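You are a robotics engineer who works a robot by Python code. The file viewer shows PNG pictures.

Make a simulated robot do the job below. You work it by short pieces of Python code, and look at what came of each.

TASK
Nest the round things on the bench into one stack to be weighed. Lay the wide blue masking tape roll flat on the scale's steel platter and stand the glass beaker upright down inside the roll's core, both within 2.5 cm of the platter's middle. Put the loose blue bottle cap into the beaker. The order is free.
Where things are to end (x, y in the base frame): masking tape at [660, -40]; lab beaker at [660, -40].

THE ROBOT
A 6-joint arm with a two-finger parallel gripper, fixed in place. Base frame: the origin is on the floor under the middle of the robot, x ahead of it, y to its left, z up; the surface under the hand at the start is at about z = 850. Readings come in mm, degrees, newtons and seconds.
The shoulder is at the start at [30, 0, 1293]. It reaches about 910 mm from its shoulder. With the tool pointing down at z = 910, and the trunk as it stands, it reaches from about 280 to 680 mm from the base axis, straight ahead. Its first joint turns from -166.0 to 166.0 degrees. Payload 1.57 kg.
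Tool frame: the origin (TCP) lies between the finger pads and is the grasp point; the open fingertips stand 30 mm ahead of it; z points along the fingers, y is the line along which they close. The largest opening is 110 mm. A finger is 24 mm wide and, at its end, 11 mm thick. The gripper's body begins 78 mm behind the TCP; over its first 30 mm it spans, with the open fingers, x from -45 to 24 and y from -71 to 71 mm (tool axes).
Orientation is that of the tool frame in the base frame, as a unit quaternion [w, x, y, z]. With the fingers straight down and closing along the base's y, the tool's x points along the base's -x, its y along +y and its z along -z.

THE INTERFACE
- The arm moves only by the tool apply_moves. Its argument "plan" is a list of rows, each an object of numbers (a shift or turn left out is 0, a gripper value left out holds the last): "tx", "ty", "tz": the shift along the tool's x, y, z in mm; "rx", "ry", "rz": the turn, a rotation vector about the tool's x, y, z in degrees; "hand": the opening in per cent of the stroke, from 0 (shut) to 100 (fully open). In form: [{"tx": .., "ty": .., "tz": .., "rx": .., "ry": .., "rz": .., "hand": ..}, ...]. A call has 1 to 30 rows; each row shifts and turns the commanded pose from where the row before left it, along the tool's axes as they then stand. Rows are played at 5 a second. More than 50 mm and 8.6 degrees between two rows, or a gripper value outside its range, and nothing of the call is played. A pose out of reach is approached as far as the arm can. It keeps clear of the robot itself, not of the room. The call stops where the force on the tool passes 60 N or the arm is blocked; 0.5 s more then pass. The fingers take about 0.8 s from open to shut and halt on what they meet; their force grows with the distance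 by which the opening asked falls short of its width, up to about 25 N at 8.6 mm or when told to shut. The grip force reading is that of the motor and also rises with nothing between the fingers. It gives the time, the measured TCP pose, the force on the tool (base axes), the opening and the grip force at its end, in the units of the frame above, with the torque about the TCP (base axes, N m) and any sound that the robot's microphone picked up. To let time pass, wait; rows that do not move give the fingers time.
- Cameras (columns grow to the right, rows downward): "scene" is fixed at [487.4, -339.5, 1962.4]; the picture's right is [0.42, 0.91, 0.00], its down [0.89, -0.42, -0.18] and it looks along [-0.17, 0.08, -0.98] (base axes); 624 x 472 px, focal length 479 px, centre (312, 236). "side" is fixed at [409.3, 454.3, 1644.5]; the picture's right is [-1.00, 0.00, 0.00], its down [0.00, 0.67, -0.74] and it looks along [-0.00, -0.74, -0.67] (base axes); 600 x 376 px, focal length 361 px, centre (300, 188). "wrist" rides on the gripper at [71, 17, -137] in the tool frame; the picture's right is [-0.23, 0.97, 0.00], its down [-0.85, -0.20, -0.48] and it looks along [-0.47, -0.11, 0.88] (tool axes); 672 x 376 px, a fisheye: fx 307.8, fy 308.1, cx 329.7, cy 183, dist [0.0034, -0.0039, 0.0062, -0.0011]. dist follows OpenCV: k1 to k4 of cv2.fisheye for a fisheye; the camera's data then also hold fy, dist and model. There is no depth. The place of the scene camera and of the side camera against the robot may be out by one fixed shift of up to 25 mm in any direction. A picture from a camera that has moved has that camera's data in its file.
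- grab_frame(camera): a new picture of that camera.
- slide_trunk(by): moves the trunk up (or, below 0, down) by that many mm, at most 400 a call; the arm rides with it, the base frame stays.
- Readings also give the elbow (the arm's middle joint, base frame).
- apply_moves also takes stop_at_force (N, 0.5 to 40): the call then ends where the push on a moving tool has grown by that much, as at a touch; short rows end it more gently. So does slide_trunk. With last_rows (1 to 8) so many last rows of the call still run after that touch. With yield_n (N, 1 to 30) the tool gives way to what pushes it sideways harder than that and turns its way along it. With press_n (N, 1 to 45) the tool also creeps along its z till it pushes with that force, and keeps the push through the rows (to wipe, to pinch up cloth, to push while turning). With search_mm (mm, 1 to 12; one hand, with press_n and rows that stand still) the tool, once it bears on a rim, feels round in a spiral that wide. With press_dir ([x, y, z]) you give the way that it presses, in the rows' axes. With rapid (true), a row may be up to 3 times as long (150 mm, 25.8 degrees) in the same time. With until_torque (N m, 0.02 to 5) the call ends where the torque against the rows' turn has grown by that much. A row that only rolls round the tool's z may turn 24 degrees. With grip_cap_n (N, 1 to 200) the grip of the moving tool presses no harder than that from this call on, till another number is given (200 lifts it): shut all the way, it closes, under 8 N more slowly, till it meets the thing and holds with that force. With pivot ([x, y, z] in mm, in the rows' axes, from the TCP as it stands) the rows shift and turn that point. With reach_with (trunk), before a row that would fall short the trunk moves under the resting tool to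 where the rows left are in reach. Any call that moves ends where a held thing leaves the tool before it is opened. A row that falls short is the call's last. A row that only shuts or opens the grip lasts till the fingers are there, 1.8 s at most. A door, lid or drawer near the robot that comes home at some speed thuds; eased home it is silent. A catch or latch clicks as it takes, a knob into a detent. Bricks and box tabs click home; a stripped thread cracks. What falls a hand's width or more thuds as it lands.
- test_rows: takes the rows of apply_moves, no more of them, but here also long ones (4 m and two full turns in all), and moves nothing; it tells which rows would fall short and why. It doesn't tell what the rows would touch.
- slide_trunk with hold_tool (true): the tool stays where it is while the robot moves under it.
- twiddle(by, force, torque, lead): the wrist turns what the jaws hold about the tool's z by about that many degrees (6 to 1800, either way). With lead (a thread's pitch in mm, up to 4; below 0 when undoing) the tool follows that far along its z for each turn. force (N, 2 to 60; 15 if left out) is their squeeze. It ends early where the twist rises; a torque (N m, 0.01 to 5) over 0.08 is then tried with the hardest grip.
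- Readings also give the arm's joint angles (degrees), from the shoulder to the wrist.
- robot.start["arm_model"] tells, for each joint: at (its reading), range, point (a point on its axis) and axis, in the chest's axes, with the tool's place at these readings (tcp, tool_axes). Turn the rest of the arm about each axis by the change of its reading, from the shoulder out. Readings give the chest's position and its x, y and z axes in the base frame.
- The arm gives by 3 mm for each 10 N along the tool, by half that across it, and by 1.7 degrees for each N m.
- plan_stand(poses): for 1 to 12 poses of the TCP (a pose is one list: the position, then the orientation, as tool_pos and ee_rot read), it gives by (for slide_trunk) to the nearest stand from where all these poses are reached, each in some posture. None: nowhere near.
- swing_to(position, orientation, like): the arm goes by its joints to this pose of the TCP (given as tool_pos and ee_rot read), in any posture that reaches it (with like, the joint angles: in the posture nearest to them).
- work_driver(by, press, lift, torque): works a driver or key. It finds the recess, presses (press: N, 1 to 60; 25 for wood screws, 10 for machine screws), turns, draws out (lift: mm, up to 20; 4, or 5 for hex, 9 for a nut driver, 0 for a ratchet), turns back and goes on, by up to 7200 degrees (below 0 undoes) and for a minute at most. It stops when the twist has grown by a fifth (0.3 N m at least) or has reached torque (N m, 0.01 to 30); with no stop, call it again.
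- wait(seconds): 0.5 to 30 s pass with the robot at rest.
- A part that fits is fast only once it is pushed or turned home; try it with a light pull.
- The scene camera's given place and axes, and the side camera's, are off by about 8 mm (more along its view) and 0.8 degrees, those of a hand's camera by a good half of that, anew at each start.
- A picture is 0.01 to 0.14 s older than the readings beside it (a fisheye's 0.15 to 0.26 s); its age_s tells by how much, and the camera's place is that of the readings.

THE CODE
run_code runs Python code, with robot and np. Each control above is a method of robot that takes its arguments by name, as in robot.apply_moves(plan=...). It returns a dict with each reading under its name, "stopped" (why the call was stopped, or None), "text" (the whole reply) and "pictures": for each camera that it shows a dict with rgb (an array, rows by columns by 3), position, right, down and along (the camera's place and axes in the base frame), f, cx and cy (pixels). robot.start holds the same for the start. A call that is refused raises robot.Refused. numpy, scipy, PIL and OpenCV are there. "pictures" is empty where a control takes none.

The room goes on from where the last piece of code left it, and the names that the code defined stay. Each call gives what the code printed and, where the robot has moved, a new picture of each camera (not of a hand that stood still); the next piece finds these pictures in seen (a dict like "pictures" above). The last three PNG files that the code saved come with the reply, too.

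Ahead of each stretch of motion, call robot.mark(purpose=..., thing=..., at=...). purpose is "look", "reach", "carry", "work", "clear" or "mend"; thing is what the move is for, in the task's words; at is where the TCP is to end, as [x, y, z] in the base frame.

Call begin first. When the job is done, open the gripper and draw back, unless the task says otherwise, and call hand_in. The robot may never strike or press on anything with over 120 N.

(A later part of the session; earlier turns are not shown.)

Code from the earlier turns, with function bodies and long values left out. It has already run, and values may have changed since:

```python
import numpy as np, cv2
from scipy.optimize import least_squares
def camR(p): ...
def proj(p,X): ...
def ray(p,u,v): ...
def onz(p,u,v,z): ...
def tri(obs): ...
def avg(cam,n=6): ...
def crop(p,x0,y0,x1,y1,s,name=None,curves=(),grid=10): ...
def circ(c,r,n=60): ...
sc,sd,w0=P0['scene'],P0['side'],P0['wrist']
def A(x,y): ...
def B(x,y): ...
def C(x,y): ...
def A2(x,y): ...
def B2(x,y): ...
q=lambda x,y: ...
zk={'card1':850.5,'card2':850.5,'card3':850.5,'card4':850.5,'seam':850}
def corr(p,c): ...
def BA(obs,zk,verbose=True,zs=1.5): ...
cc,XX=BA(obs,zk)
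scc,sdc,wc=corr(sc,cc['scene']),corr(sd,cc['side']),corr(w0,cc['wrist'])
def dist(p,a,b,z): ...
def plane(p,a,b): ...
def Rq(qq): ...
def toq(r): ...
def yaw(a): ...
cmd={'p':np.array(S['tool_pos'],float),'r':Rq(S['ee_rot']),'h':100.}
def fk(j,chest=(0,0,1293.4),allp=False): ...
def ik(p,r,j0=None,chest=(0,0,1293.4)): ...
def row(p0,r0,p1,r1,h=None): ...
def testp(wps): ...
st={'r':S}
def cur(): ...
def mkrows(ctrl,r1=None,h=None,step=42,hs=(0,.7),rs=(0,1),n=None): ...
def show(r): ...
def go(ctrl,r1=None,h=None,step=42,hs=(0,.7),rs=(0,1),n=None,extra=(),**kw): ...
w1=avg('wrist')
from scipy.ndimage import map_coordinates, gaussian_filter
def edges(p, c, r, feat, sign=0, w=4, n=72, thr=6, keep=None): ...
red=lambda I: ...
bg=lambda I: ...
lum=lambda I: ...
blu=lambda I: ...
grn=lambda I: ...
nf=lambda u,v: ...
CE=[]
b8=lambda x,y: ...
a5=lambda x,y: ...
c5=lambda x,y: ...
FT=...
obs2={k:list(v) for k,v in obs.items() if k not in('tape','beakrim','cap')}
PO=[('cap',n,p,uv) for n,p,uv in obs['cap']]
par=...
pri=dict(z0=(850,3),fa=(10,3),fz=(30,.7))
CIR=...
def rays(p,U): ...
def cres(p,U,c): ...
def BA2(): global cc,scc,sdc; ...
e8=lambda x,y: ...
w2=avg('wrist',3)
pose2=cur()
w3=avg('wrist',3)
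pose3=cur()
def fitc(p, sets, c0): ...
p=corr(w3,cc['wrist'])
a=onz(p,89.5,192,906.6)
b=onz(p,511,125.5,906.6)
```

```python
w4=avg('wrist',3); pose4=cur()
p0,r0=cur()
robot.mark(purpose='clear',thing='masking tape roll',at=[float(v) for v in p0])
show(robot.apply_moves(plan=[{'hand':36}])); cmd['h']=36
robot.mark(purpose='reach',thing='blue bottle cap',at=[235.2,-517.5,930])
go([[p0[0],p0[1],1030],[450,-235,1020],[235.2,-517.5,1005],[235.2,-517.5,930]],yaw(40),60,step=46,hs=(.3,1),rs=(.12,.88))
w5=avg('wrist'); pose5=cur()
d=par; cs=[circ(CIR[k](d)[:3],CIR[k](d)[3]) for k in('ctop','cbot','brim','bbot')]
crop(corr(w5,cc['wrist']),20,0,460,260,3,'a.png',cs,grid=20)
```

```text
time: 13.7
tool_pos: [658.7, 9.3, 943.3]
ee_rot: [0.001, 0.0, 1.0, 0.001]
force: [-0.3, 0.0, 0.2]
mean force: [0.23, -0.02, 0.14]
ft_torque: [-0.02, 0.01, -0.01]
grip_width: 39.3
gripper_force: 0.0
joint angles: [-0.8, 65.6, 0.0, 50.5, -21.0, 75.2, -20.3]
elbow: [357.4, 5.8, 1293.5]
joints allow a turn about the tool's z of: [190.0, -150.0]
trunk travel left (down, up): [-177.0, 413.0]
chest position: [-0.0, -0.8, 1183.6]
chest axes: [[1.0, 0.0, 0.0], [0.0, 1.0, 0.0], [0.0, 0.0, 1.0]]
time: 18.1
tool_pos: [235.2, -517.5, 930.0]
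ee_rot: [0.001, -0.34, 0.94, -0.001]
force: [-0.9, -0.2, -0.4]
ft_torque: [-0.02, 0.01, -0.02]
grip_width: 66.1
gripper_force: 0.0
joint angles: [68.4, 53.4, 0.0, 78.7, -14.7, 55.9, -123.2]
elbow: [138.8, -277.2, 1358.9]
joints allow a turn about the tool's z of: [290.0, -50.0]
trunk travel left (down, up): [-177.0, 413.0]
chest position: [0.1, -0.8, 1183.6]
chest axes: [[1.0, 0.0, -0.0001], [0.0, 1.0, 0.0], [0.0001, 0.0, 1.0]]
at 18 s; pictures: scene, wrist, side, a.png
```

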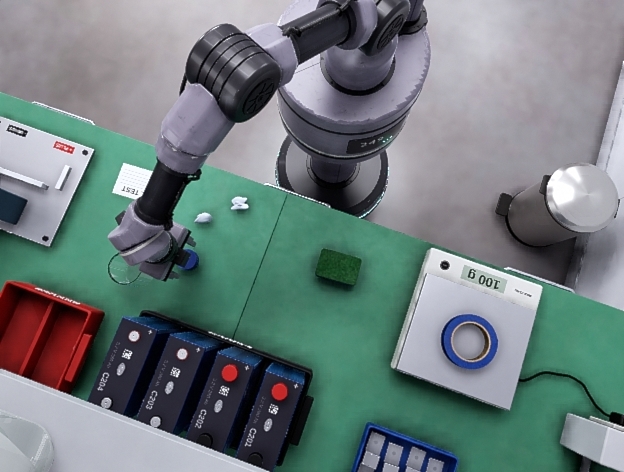

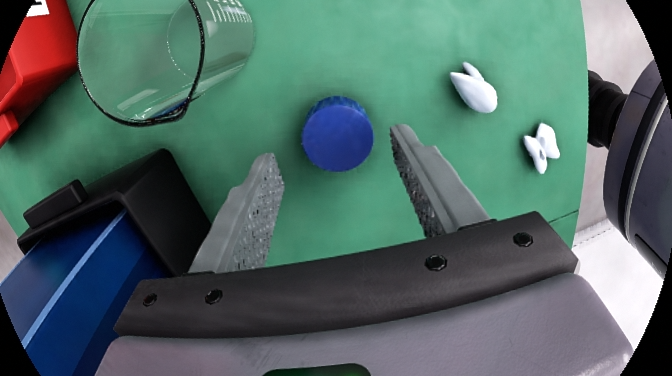

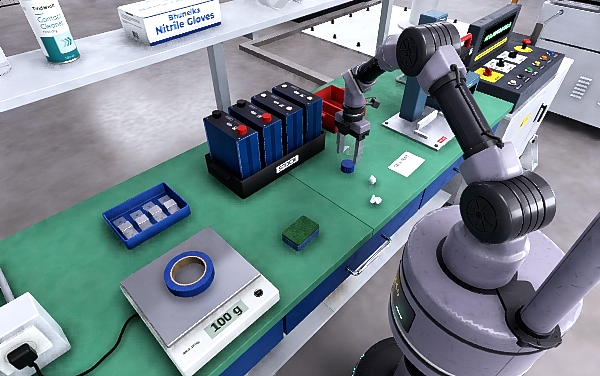

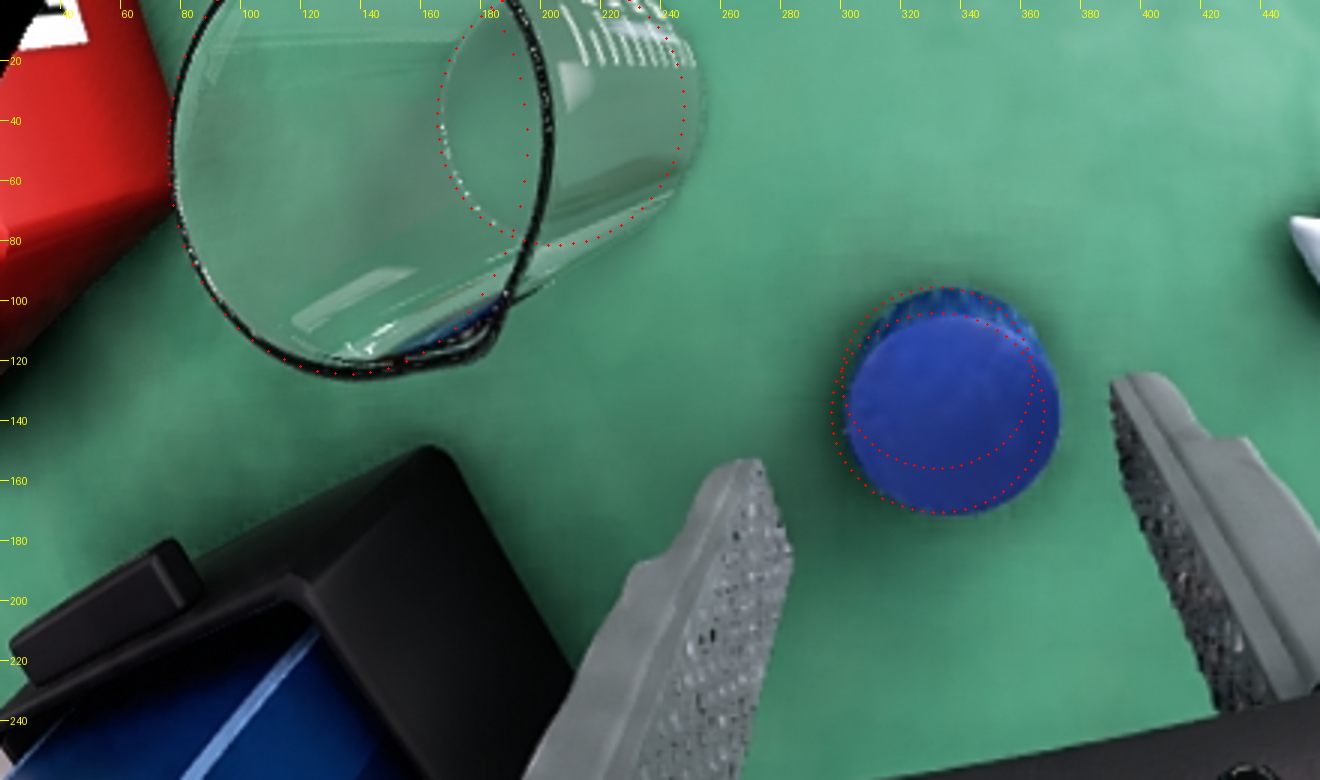

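```python
p5=corr(w5,cc['wrist']); p2=corr(w2,cc['wrist'])
c5_=np.array(CIR['ctop'](par)[:3])+[-1.7,2.5,0]; b5_=np.array(CIR['brim'](par)[:3])+[-1.2,1.8,0]
Uc=np.r_[edges(p5,c5_,23.4,bg,-1,keep=lambda u,v:v>128,thr=10),edges(p5,c5_,23.4,blu,-1,w=2.5,keep=lambda u,v:v<120 and u<345,thr=10)]
Ub=edges(p5,b5_,36,lambda I:gaussian_filter(lum(I),1.),'dark',w=5,keep=lambda u,v:not(u>145 and v>90) and u>80,thr=2)
print(fitc(p5,[(Uc,23.4)],c5_),fitc(p5,[(Ub,35.5)],b5_))
CE.append(('ctop','wrist',w5,Uc)); CE.append(('brim','wrist',w5,Ub))
c=np.array(CIR['ctop'](par)[:3])
CE.append(('ctop','wrist',w2,np.r_[edges(p2,c,23.4,bg,-1,keep=lambda u,v:u<55 or (v>160 and u<80),thr=10),edges(p2,c,23.4,blu,-1,w=4,keep=lambda u,v:u>70 and v<165,thr=8)]))
CE.append(('cbot','wrist',w2,edges(p2,[*c[:2],par['z0']],23.4,grn,1,keep=lambda u,v:u>90 and v<150,thr=5)))
obs2['pl4'].append(('wrist',w3,(89.5,192))); obs2['pl2'].append(('wrist',w3,(511,125.5)))
WP=[w0,w1,w2,w3,w5]; wcor={}
def BA3():
    global cc,scc,sdc
    ks=list(obs2); pk=list(par); idx={'scene':0,'side':6,'wrist':12}; o=18+len(pk); o2=o+3*len(ks); wi={id(w):o2+6*i for i,w in enumerate(WP)}
    def f(x,rep=False):
        r=[]; d=dict(zip(pk,x[18:o])); cache={}
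        def cp(n,p):
            if id(p) not in cache: cache[id(p)]=corr(p,x[idx[n]:idx[n]+6]+(x[wi[id(p)]:wi[id(p)]+6] if id(p) in wi else 0))
            return cache[id(p)]
        for n,(s1,s2) in {'scene':(13,.6),'side':(13,.6),'wrist':(np.array([2.5,2.5,5]),.35)}.items():
            c=x[idx[n]:idx[n]+6]; r+=list(c[:3]/s1)+list(c[3:]/s2)
        for i in wi.values(): r+=list(x[i:i+3]/.6)+list(x[i+3:i+6]/.12)
        for k,(m,s) in pri.items(): r.append((d[k]-m)/s)
        for i,k in enumerate(ks):
            X=x[o+3*i:o+3+3*i]
            for n,p,uv in obs2[k]: r+=list((proj(cp(n,p),X)[0]-uv)/0.5)
            if k in zk: r.append((X[2]-zk[k]+850-d['z0'])/0.5)
        for k,n,p,uv in PO: r+=list((proj(cp(n,p),CIR[k](d)[:3])[0]-uv)/.5)
        for k,n,p,U in CE:
            e=cres(cp(n,p),U,CIR[k](d)); r+=list(e/(.4*max(1,len(U)/8)**.5))
            if rep: print(k,n,len(U),e.mean().round(2),e.std().round(2),end=' | ')
        for p,(tp,tr),sx,y,uv,s in FT:
            e=proj(corr(p,x[12:18]),tp+tr.apply([sx*d['fa'],y,d['fz']]))[0]-uv; r+=list(e/s)
            if rep: print(e.round(1),end='')
        return np.array(r)
    x0=np.r_[cc['scene'],cc['side'],cc['wrist'],[par[k] for k in pk],np.ravel([XX[k] for k in ks]),np.zeros(6*len(WP))]
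    s=least_squares(f,x0,loss='soft_l1',f_scale=2,max_nfev=15); sg=np.sqrt(np.diag(np.linalg.pinv(s.jac.T@s.jac)))
    f(s.x,True);print()
    cc={n:s.x[i:i+6] for n,i in idx.items()}
    for n in cc: print(n,cc[n].round(2),sg[idx[n]:idx[n]+6].round(2))
    for i,k in enumerate(pk): par[k]=s.x[18+i]; print('%s=%.1f(%.1f)'%(k,par[k],sg[18+i]),end=' ')
    for i,k in enumerate(ks): XX[k]=s.x[o+3*i:o+3+3*i]
    print('\nplatter',np.mean([XX['pl%d'%i] for i in range(1,5)],0)); print(s.x[o2:].reshape(-1,6).round(2))
    for k,i in wi.items(): wcor[k]=s.x[i:i+6]
    scc,sdc=corr(sc,cc['scene']),corr(sd,cc['side'])
BA3()
d=par; cs=[circ(CIR[k](d)[:3],CIR[k](d)[3]) for k in('ctop','cbot','brim','bbot')]
crop(corr(w5,cc['wrist']+wcor[id(w5)]),60,0,390,190,4,'a.png',cs,grid=20)
```

```text
(array([ 233.46316751, -514.61531579,  872.76945028]), np.float64(0.2)) (array([ 211.0479219 , -627.60251306,  940.17717054]), np.float64(0.64))
tin wrist 52 0.01 0.17 | tcore wrist 54 0.01 0.2 | tout wrist 33 0.0 0.18 | tinb wrist 17 -0.0 0.14 | ctop wrist 58 0.09 0.2 | cbot wrist 26 0.03 0.36 | brim wrist 53 -0.08 0.38 | brim scene 60 0.35 0.23 | tmid wrist 36 -0.01 0.15 | tmid scene 36 -0.06 0.09 | tmid side 36 0.02 0.19 | bbot wrist 10 0.02 0.26 | brim wrist 2 -0.08 0.25 | ctop wrist 57 -0.06 0.2 | brim wrist 33 -0.09 0.62 | ctop wrist 54 0.02 0.23 | cbot wrist 23 -0.04 0.13 | [ 0.2 -0.2][ 0.5 -0. ][-0.1 -0.6][1.3 0.6][0.5 0.7][-0.3 -0.3][-0.5  0.2][0.  0.8]
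scene [  6.93 -12.97  15.94  -0.53   0.54   0.43] [4.31 5.03 1.81 0.27 0.21 0.09]
side [ 1.02  2.48  3.66 -0.14  0.32 -0.18] [3.87 5.4  2.9  0.28 0.2  0.21]
wrist [-1.73 -0.41  7.72  0.37 -0.21  0.25] [0.36 0.57 0.89 0.14 0.1  0.11]
tx=292.0(0.6) ty=-403.7(0.5) th=25.0(0.4) tri=37.7(0.1) trc=40.9(0.1) tro=55.7(0.2) cx=233.8(0.6) cy=-516.0(0.6) ch=25.4(0.2) cr=23.2(0.1) bx=211.1(0.7) by=-627.4(0.7) bh=94.2(0.4) brr=34.7(0.1) brb=32.2(0.2) z0=847.5(1.1) fa=11.0(0.2) fz=29.7(0.7) 
platter [658.48327964 -36.83348896 906.96551006]
[[ 0.3   0.07  0.05 -0.02  0.05  0.02]
 [ 0.33 -0.09 -1.25  0.07 -0.1  -0.01]
 [ 0.02 -0.31  0.14  0.05  0.01  0.03]
 [-0.06  0.03 -0.22 -0.   -0.03 -0.01]
 [-1.37 -0.12  0.6   0.    0.    0.02]]
at 18 s; pictures: a.png
```

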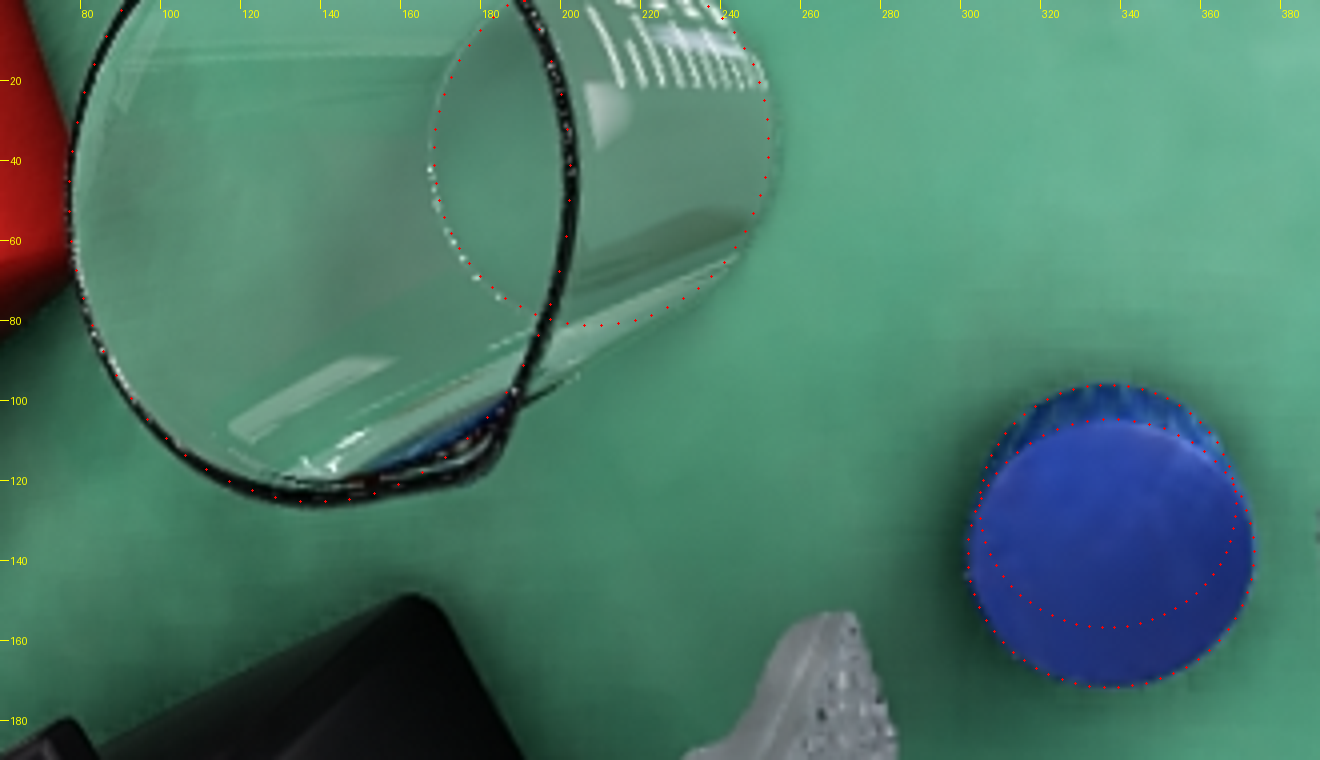

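```python
robot.mark(purpose='reach',thing='blue bottle cap',at=[233.3,-515.2,895])
go([[233.3,-515.2,915],[233.3,-515.2,895]],yaw(40),step=14,extra=[{'hand':0}],grip_cap_n=12); cmd['h']=0
w6=avg('wrist',4); pose6=cur()
p=corr(w6,cc['wrist']); c0=np.array([*pose6[0][:2],873.])
Uc=np.r_[edges(p,c0,23.2,bg,-1,keep=lambda u,v:v>165 and 315<u<365,thr=10),edges(p,c0,23.2,blu,-1,w=4,keep=lambda u,v:v<130,thr=8)]
c,e=fitc(p,[(Uc,23.2)],c0); print(c,e,pose6[1].inv().apply(c-pose6[0]))
crop(p,250,80,430,230,6,'a.png',[circ(c,23.2)])
crop(avg('side',3),315,115,385,185,12,'b.png')
```

```text
time: 21.4
tool_pos: [233.3, -516.5, 896.1]
ee_rot: [0.001, -0.343, 0.939, 0.0]
force: [-0.2, -0.6, 1.0]
ft_torque: [-0.03, 0.0, 0.01]
grip_width: 46.1
gripper_force: 12.2
joint angles: [68.5, 56.8, 0.0, 79.1, -13.3, 51.2, -122.2]
elbow: [142.7, -287.7, 1343.1]
joints allow a turn about the tool's z of: [290.0, -50.0]
trunk travel left (down, up): [-177.0, 413.0]
chest position: [-0.0, -0.8, 1183.6]
chest axes: [[1.0, 0.0, 0.0], [0.0, 1.0, 0.0], [0.0, 0.0, 1.0]]
[ 234.26185419 -515.38364129  872.1158902 ] 0.62 [-1.40987648  0.25000767 23.9866356 ]
at 21 s; pictures: scene, wrist, side, a.png, b.png
```

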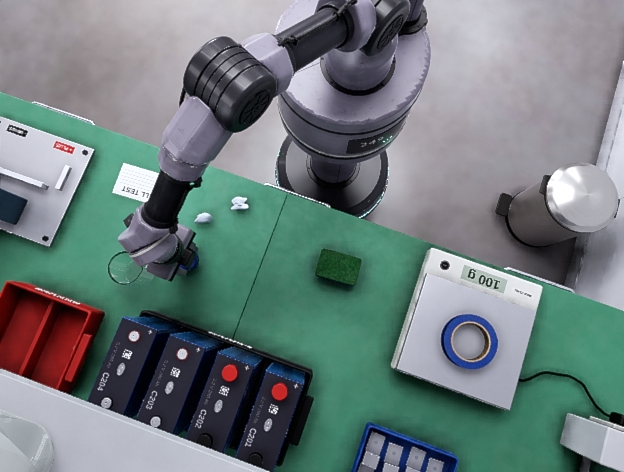

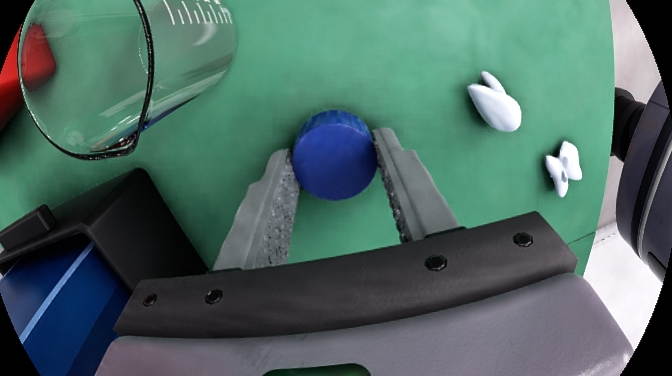

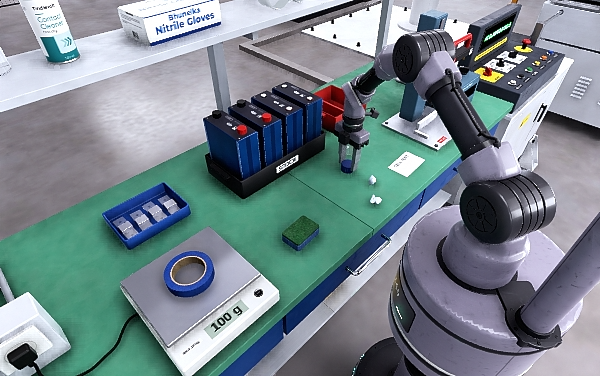

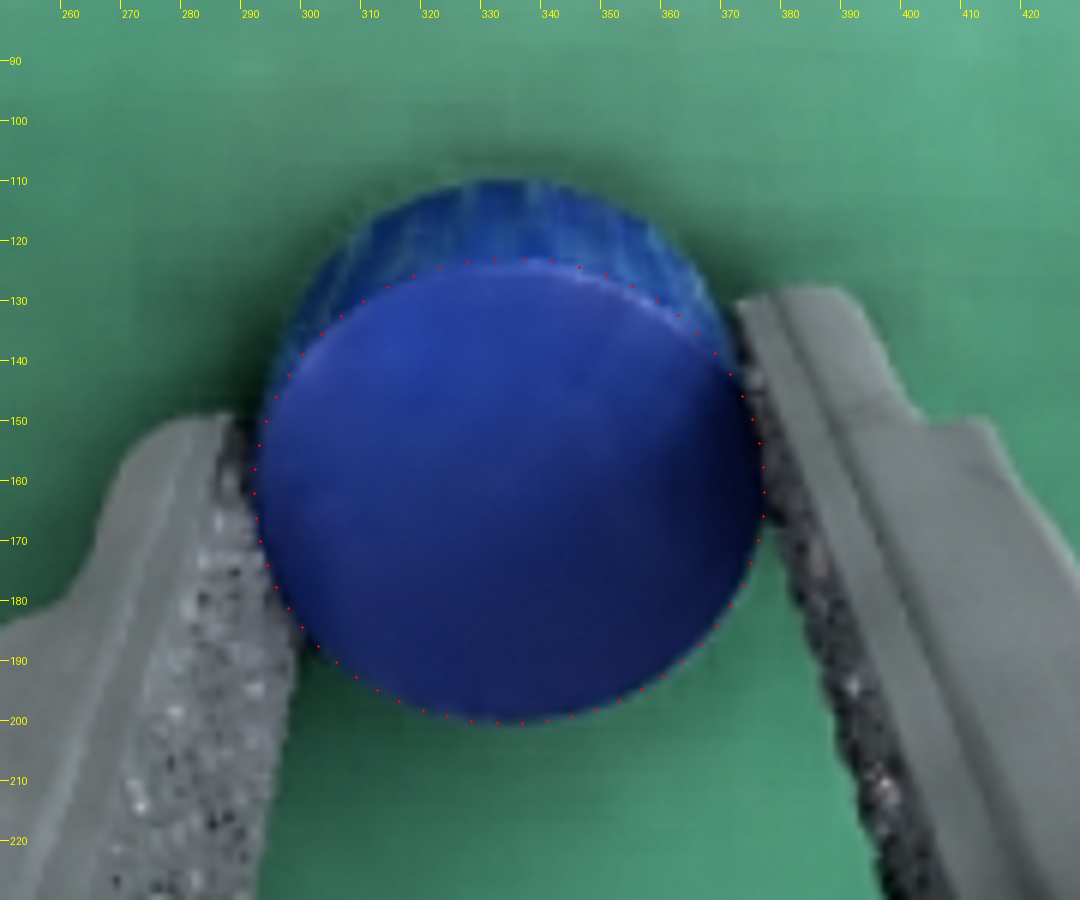

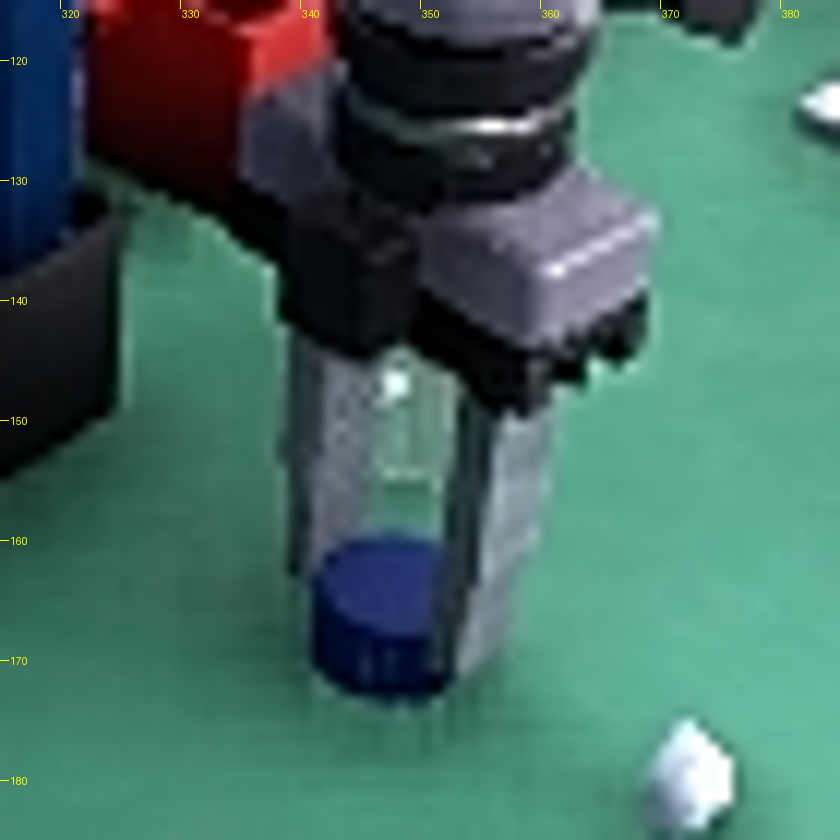

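```python
ctrl=[[233.3,-516.5,1030],[210.2,-627.5,1030],[210.2,-627.5,982]]
rows,path=mkrows(ctrl,yaw(40),step=26)
print(np.c_[np.linalg.norm(path[:,:2]-[210.6,-626.8],axis=1),path[:,2]-49-943].round())
robot.mark(purpose='carry',thing='blue bottle cap',at=[210.2,-627.5,975])
go(ctrl,yaw(40),step=26)
w7=avg('wrist',5); pose7=cur(); p=corr(w7,cc['wrist'])
b=np.array([210.6,-626.8,941.7])
Ub=edges(p,b,34.8,lambda I:gaussian_filter(lum(I),.8),'dark',w=6,keep=lambda u,v:v<120 or (300<u<385),thr=2)
c,e=fitc(p,[(Ub,34.8)],b); print(c,e,pose7[1].inv().apply(c-pose7[0]))
crop(p,240,60,440,230,6,'a.png',[circ(c,34.8),circ(c-[0,0,93],32.2)])
crop(avg('side',3),315,95,385,165,12,'b.png')
```

```text
[[113. -90.]
 [112. -76.]
 [111. -55.]
 [108. -31.]
 [103.  -8.]
 [ 94.  14.]
 [ 78.  31.]
 [ 56.  38.]
 [ 33.  35.]
 [ 12.  25.]
 [  1.   7.]
 [  1.  -5.]
 [  1. -10.]]
time: 23.1
tool_pos: [229.6, -529.9, 1000.8]
ee_rot: [-0.002, -0.343, 0.939, -0.002]
force: [0.2, 0.7, 0.1]
ft_torque: [0.05, 0.0, -0.01]
grip_width: 36.9
gripper_force: 0.1
joint angles: [69.3, 48.2, 0.0, 74.8, -18.3, 66.6, -127.6]
elbow: [127.8, -259.8, 1387.3]
joints allow a turn about the tool's z of: [300.0, -40.0]
trunk travel left (down, up): [-177.0, 413.0]
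chest position: [0.1, -1.0, 1183.6]
chest axes: [[1.0, 0.0, -0.0001], [0.0, 1.0, 0.0002], [0.0001, -0.0002, 1.0]]
stopped in row 6: the held thing left the tool; the commanded pose is now the measured one
[ 211.97882189 -628.1280181   939.10228278] 1.06 [ 76.46821108 -63.59485355  62.24279126]
at 24 s; pictures: scene, wrist, side, a.png, b.png
```

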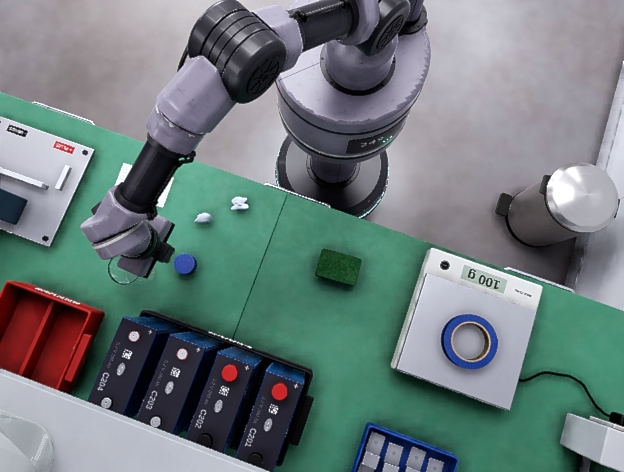

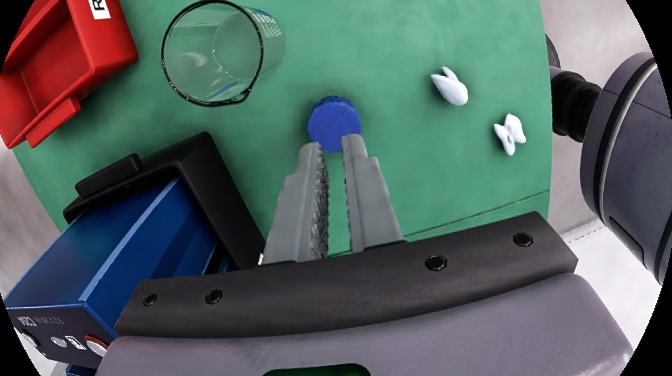

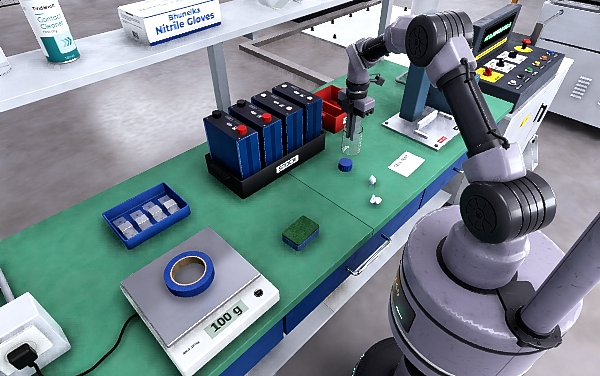

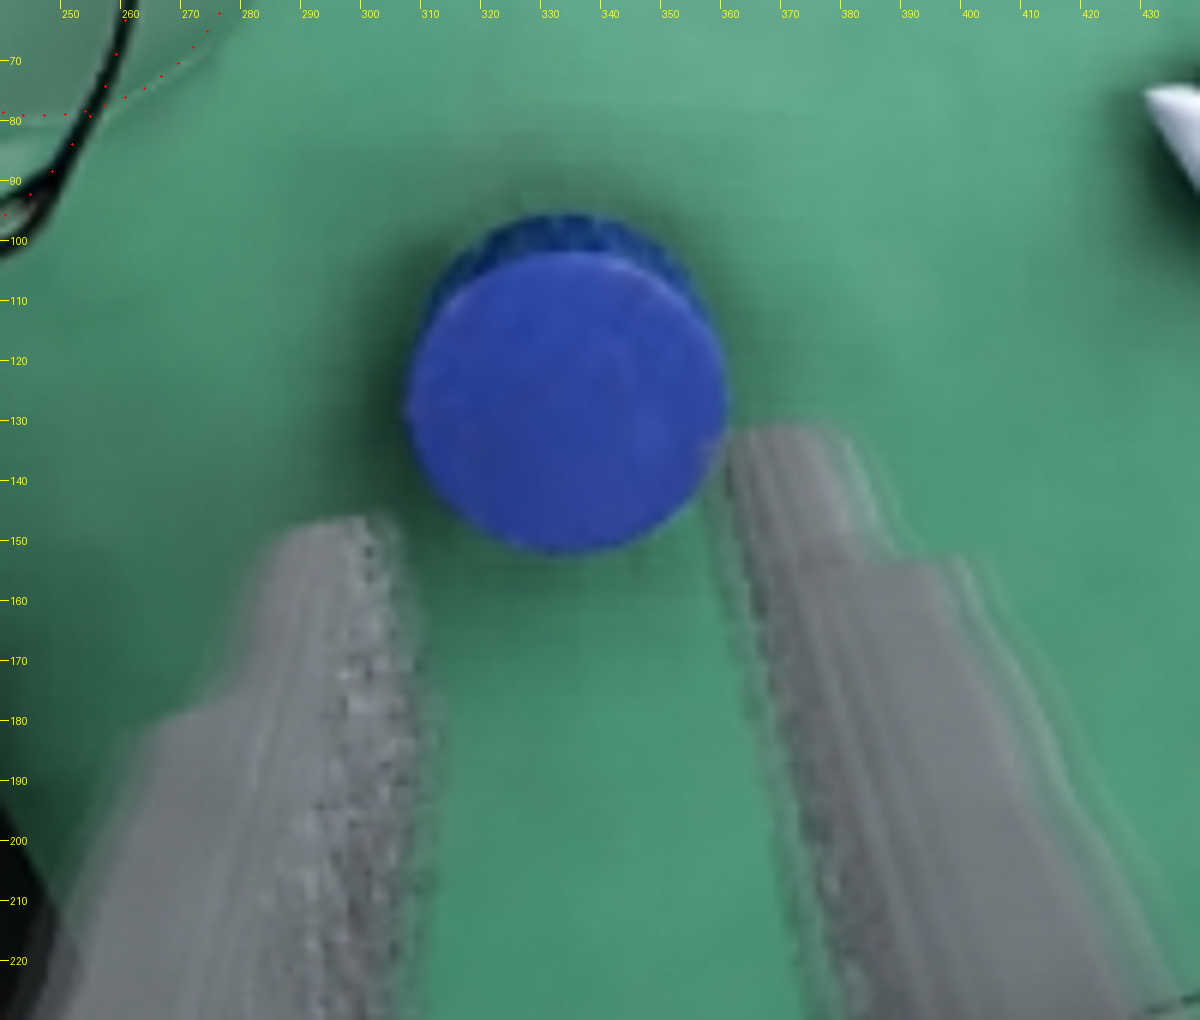

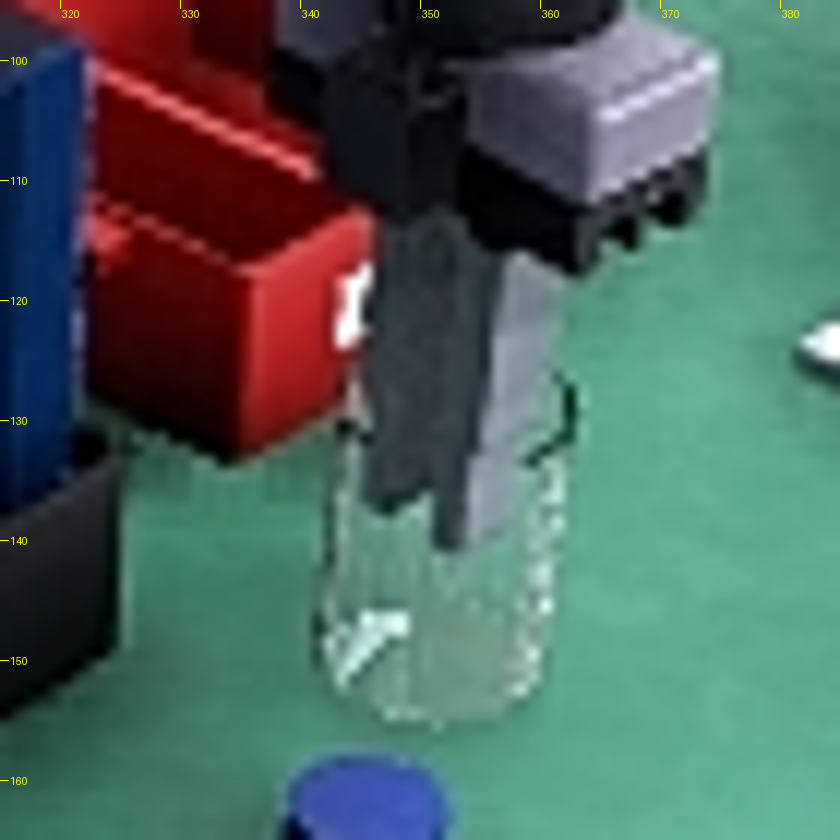

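```python
r=robot.grab_frame(camera='wrist'); print(r['text'])
w7=avg('wrist',5); p=corr(w7,cc['wrist'])
c0=onz(p,334.5,127,872.5)
Uc=np.r_[edges(p,c0,23.2,bg,-1,keep=lambda u,v:118<v<130 or (u<320 and 118<v<138) or (330<u<338 and v>130),thr=10),edges(p,c0,23.2,blu,-1,w=2.5,keep=lambda u,v:v<110,thr=8)]
c,e=fitc(p,[(Uc,23.2)],c0); print(c0,c,e)
dd=c-p['position']; capc=p['position']+dd*(872.5-p['position'][2])/dd[2]; print(capc)
b=np.array([210.6,-626.8,941.7])
Ub=edges(p,b,34.8,lambda I:gaussian_filter(lum(I),.8),'dark',w=4,keep=lambda u,v:not(u>215 and v>75),thr=2)
print(fitc(p,[(Ub,34.8)],b))
crop(p,150,0,400,170,5,'a.png',[circ(capc,23.2),circ(b,34.8)])
```

```text
taken
[ 240.97589644 -524.24454314  872.5       ] [ 240.75676248 -524.33995856  875.15713741] 0.45
[ 241.50799764 -523.93166079  872.5       ]
(array([ 212.07076633, -628.26209249,  938.97148198]), np.float64(0.49))
at 25 s; pictures: a.png
```

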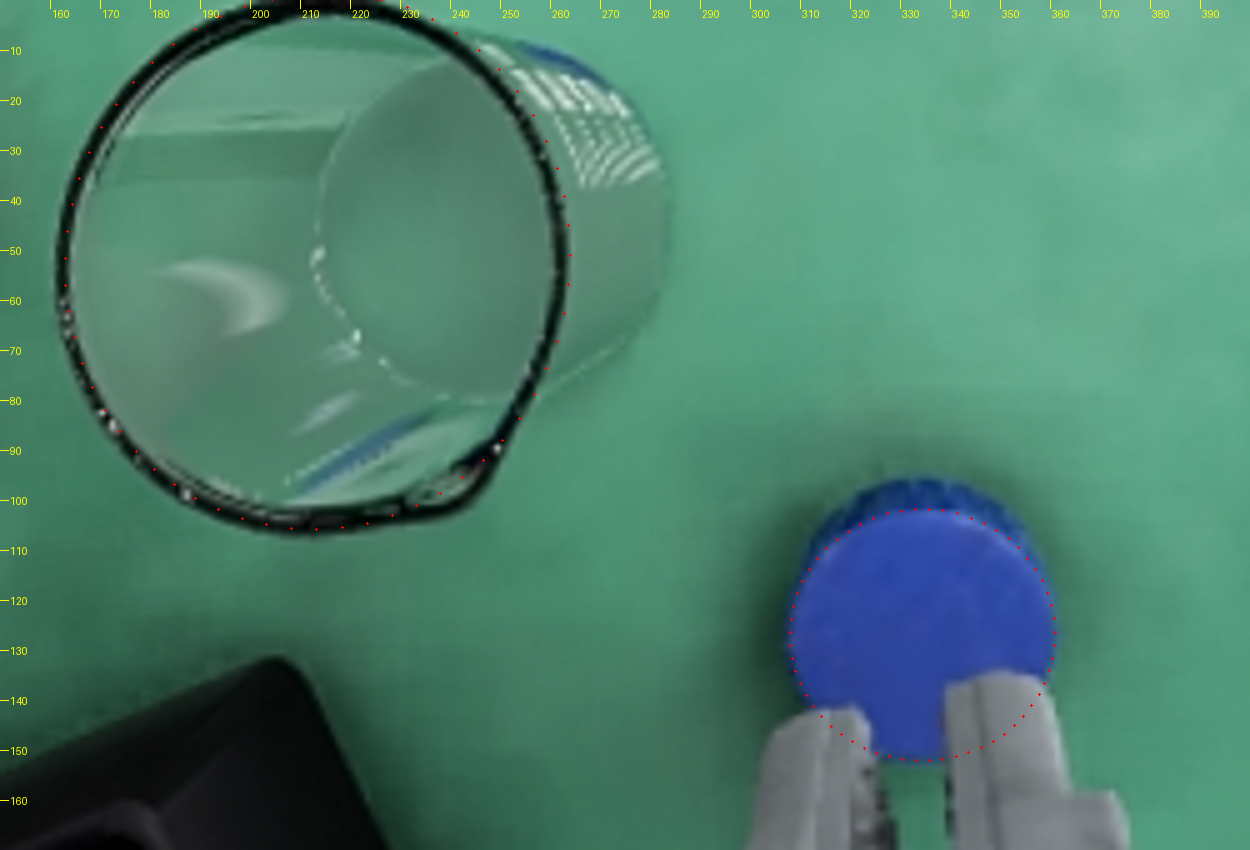

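```python
robot.mark(purpose='mend',thing='blue bottle cap',at=[240.6,-523.8,888.5])
go([[240.6,-523.8,960],[240.6,-523.8,912]],yaw(40),60,step=24,grip_cap_n=16)
if not st['r']['stopped'] and st['r']['grip_width']>60:
    w8=avg('wrist',2); p=corr(w8,cc['wrist']); c0=np.array([240.6,-523.8,872.5])
    Uc=np.r_[edges(p,c0,23.2,bg,-1,w=6,keep=lambda u,v:v>145,thr=10),edges(p,c0,23.2,blu,-1,w=4,keep=lambda u,v:v<125,thr=8)]
    c,e=fitc(p,[(Uc,23.2)],c0); print(c,e)
    if np.linalg.norm(c-c0)<5:
        go([[c[0],c[1],902],[c[0],c[1],888.5]],yaw(40),step=12,extra=[{'hand':0}]); cmd['h']=0
        w9=avg('wrist',3); pose9=cur(); p=corr(w9,cc['wrist']); c0=np.array([*pose9[0][:2],872.5])
        Uc=np.r_[edges(p,c0,23.2,bg,-1,keep=lambda u,v:v>160,thr=10),edges(p,c0,23.2,blu,-1,w=4,keep=lambda u,v:v<138,thr=8)]
        c,e=fitc(p,[(Uc,23.2)],c0); print(c,e,pose9[1].inv().apply(c-pose9[0]))
        crop(p,250,80,430,230,6,'a.png',[circ(c,23.2)])
```

```text
time: 26.4
tool_pos: [241.0, -523.7, 911.2]
ee_rot: [-0.001, -0.343, 0.939, -0.001]
force: [-0.1, -0.4, 0.1]
ft_torque: [0.02, 0.04, -0.01]
grip_width: 65.6
gripper_force: 0.1
joint angles: [68.0, 56.6, 0.0, 76.0, -14.8, 55.1, -122.6]
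elbow: [146.1, -287.9, 1341.5]
joints allow a turn about the tool's z of: [290.0, -50.0]
trunk travel left (down, up): [-177.0, 413.0]
chest position: [-0.0, -0.8, 1183.6]
chest axes: [[1.0, 0.0, 0.0], [0.0, 1.0, 0.0], [0.0, 0.0, 1.0]]
[ 241.29790225 -524.54756292  873.19564949] 0.72
time: 28.6
tool_pos: [242.0, -524.6, 888.4]
ee_rot: [0.001, -0.342, 0.94, 0.003]
force: [-0.5, 1.0, 0.1]
ft_torque: [0.01, -0.02, -0.02]
grip_width: 46.2
gripper_force: 14.9
joint angles: [68.2, 59.5, 0.0, 74.7, -13.9, 53.7, -122.6]
elbow: [145.8, -292.2, 1324.4]
joints allow a turn about the tool's z of: [290.0, -50.0]
trunk travel left (down, up): [-177.0, 413.0]
chest position: [-0.0, -0.8, 1183.6]
chest axes: [[1.0, 0.0, 0.0], [0.0, 1.0, 0.0], [0.0, 0.0, 1.0]]
[ 241.6105693  -523.91790327  874.5215066 ] 0.47 [-0.08538286  0.70411917 13.88259404]
at 29 s; pictures: scene, wrist, side, a.png
```

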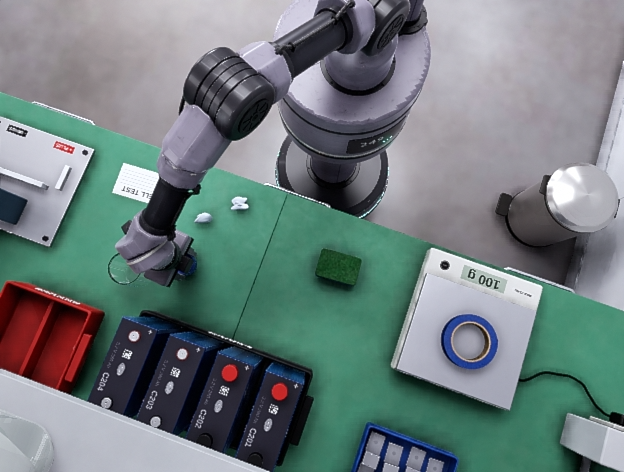

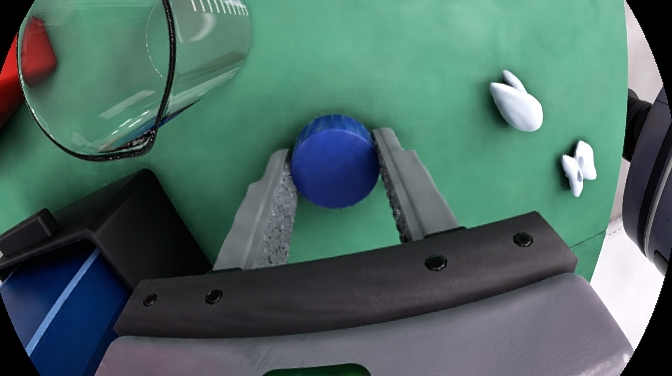

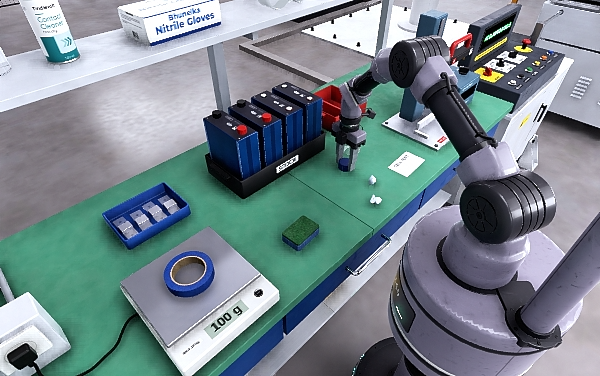

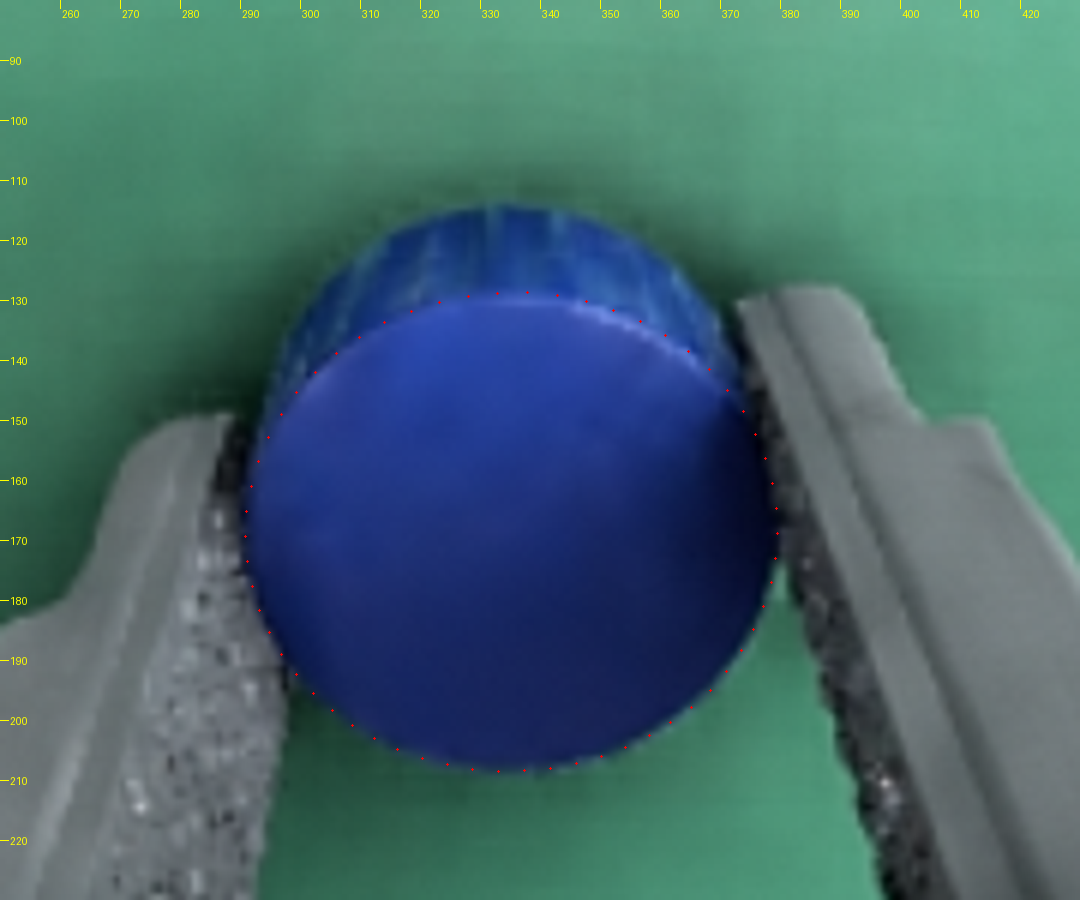

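```python
def capinhand():
    w=avg('wrist',2); p=corr(w,cc['wrist']); tp,tr=cur(); c0=tp+tr.apply([0,.5,14.5])
    Uc=np.r_[edges(p,c0,23.2,bg,-1,keep=lambda u,v:v>160,thr=10),edges(p,c0,23.2,blu,-1,w=4,keep=lambda u,v:v<138,thr=8)]
    c,e=fitc(p,[(Uc,23.2)],c0); return tr.inv().apply(c-tp),e
robot.mark(purpose='carry',thing='blue bottle cap',at=[211,-627.3,974])
go([[242,-524.6,912]],yaw(40),step=12)
ch,e=capinhand(); print(ch,e)
if not st['r']['stopped'] and np.linalg.norm(ch-[0,.7,14])<3:
    ctrl=[[242,-524.6,1015],[211,-627.3,1015],[211,-627.3,980]]
    rows,path=mkrows(ctrl,yaw(40),step=22)
    print(np.c_[np.linalg.norm(path[:,:2]-[211,-627.3],axis=1),path[:,2]-41-943].round().T)
    go(ctrl,yaw(40),step=22)
    print(capinhand())
    w10=avg('wrist',5); pose10=cur(); p=corr(w10,cc['wrist'])
    b=np.array([211,-627.3,941.7])
    Ub=edges(p,b,34.8,lambda I:gaussian_filter(lum(I),.8),'dark',w=6,keep=lambda u,v:v<120 or (300<u<385),thr=2)
    c,e=fitc(p,[(Ub,34.8)],b); print(c,e,pose10[1].inv().apply(c-pose10[0]))
    crop(p,240,60,440,230,6,'a.png',[circ(c,34.8),circ(c-[0,0,93],32.2)])
    crop(avg('side',3),315,95,385,165,12,'b.png')
```

```text
time: 29.8
tool_pos: [241.9, -524.0, 912.9]
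ee_rot: [-0.002, -0.343, 0.939, -0.001]
force: [0.7, 0.2, 0.2]
ft_torque: [0.0, 0.03, 0.02]
grip_width: 46.2
gripper_force: 14.8
joint angles: [68.0, 56.6, 0.0, 75.8, -14.8, 55.3, -122.6]
elbow: [142.2, -285.7, 1342.4]
joints allow a turn about the tool's z of: [290.0, -50.0]
trunk travel left (down, up): [-177.0, 413.0]
chest position: [-0.0, -0.8, 1183.6]
chest axes: [[1.0, 0.0, 0.0], [0.0, 1.0, 0.0], [0.0, 0.0, 1.0]]
[ 0.07570039 -0.74719617 15.74561948] 0.22
[[108. 107. 105. 101.  93.  79.  59.  37.  17.   3.   0.   0.]
 [-66. -53. -33. -12.   8.  24.  31.  30.  24.  11.   0.  -4.]]
time: 32.6
tool_pos: [208.3, -630.0, 978.5]
ee_rot: [0.002, -0.341, 0.94, -0.001]
force: [-0.3, 0.3, -0.2]
ft_torque: [0.02, 0.04, 0.05]
grip_width: 46.2
gripper_force: 14.7
joint angles: [74.2, 71.4, 0.0, 31.7, -27.0, 91.7, -141.5]
elbow: [122.1, -323.2, 1260.7]
joints allow a turn about the tool's z of: [310.0, -30.0]
trunk travel left (down, up): [-177.0, 413.0]
chest position: [0.1, -0.9, 1183.6]
chest axes: [[1.0, 0.0, -0.0001], [0.0, 1.0, 0.0001], [0.0001, -0.0001, 1.0]]
(array([-1.75239246,  0.99930429, 13.96419053]), np.float64(0.59))
[ 212.02786481 -627.08781027  940.27407286] 1.26 [-4.61027473 -0.03125607 38.24060304]
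at 33 s; pictures: scene, wrist, side, a.png, b.png
```

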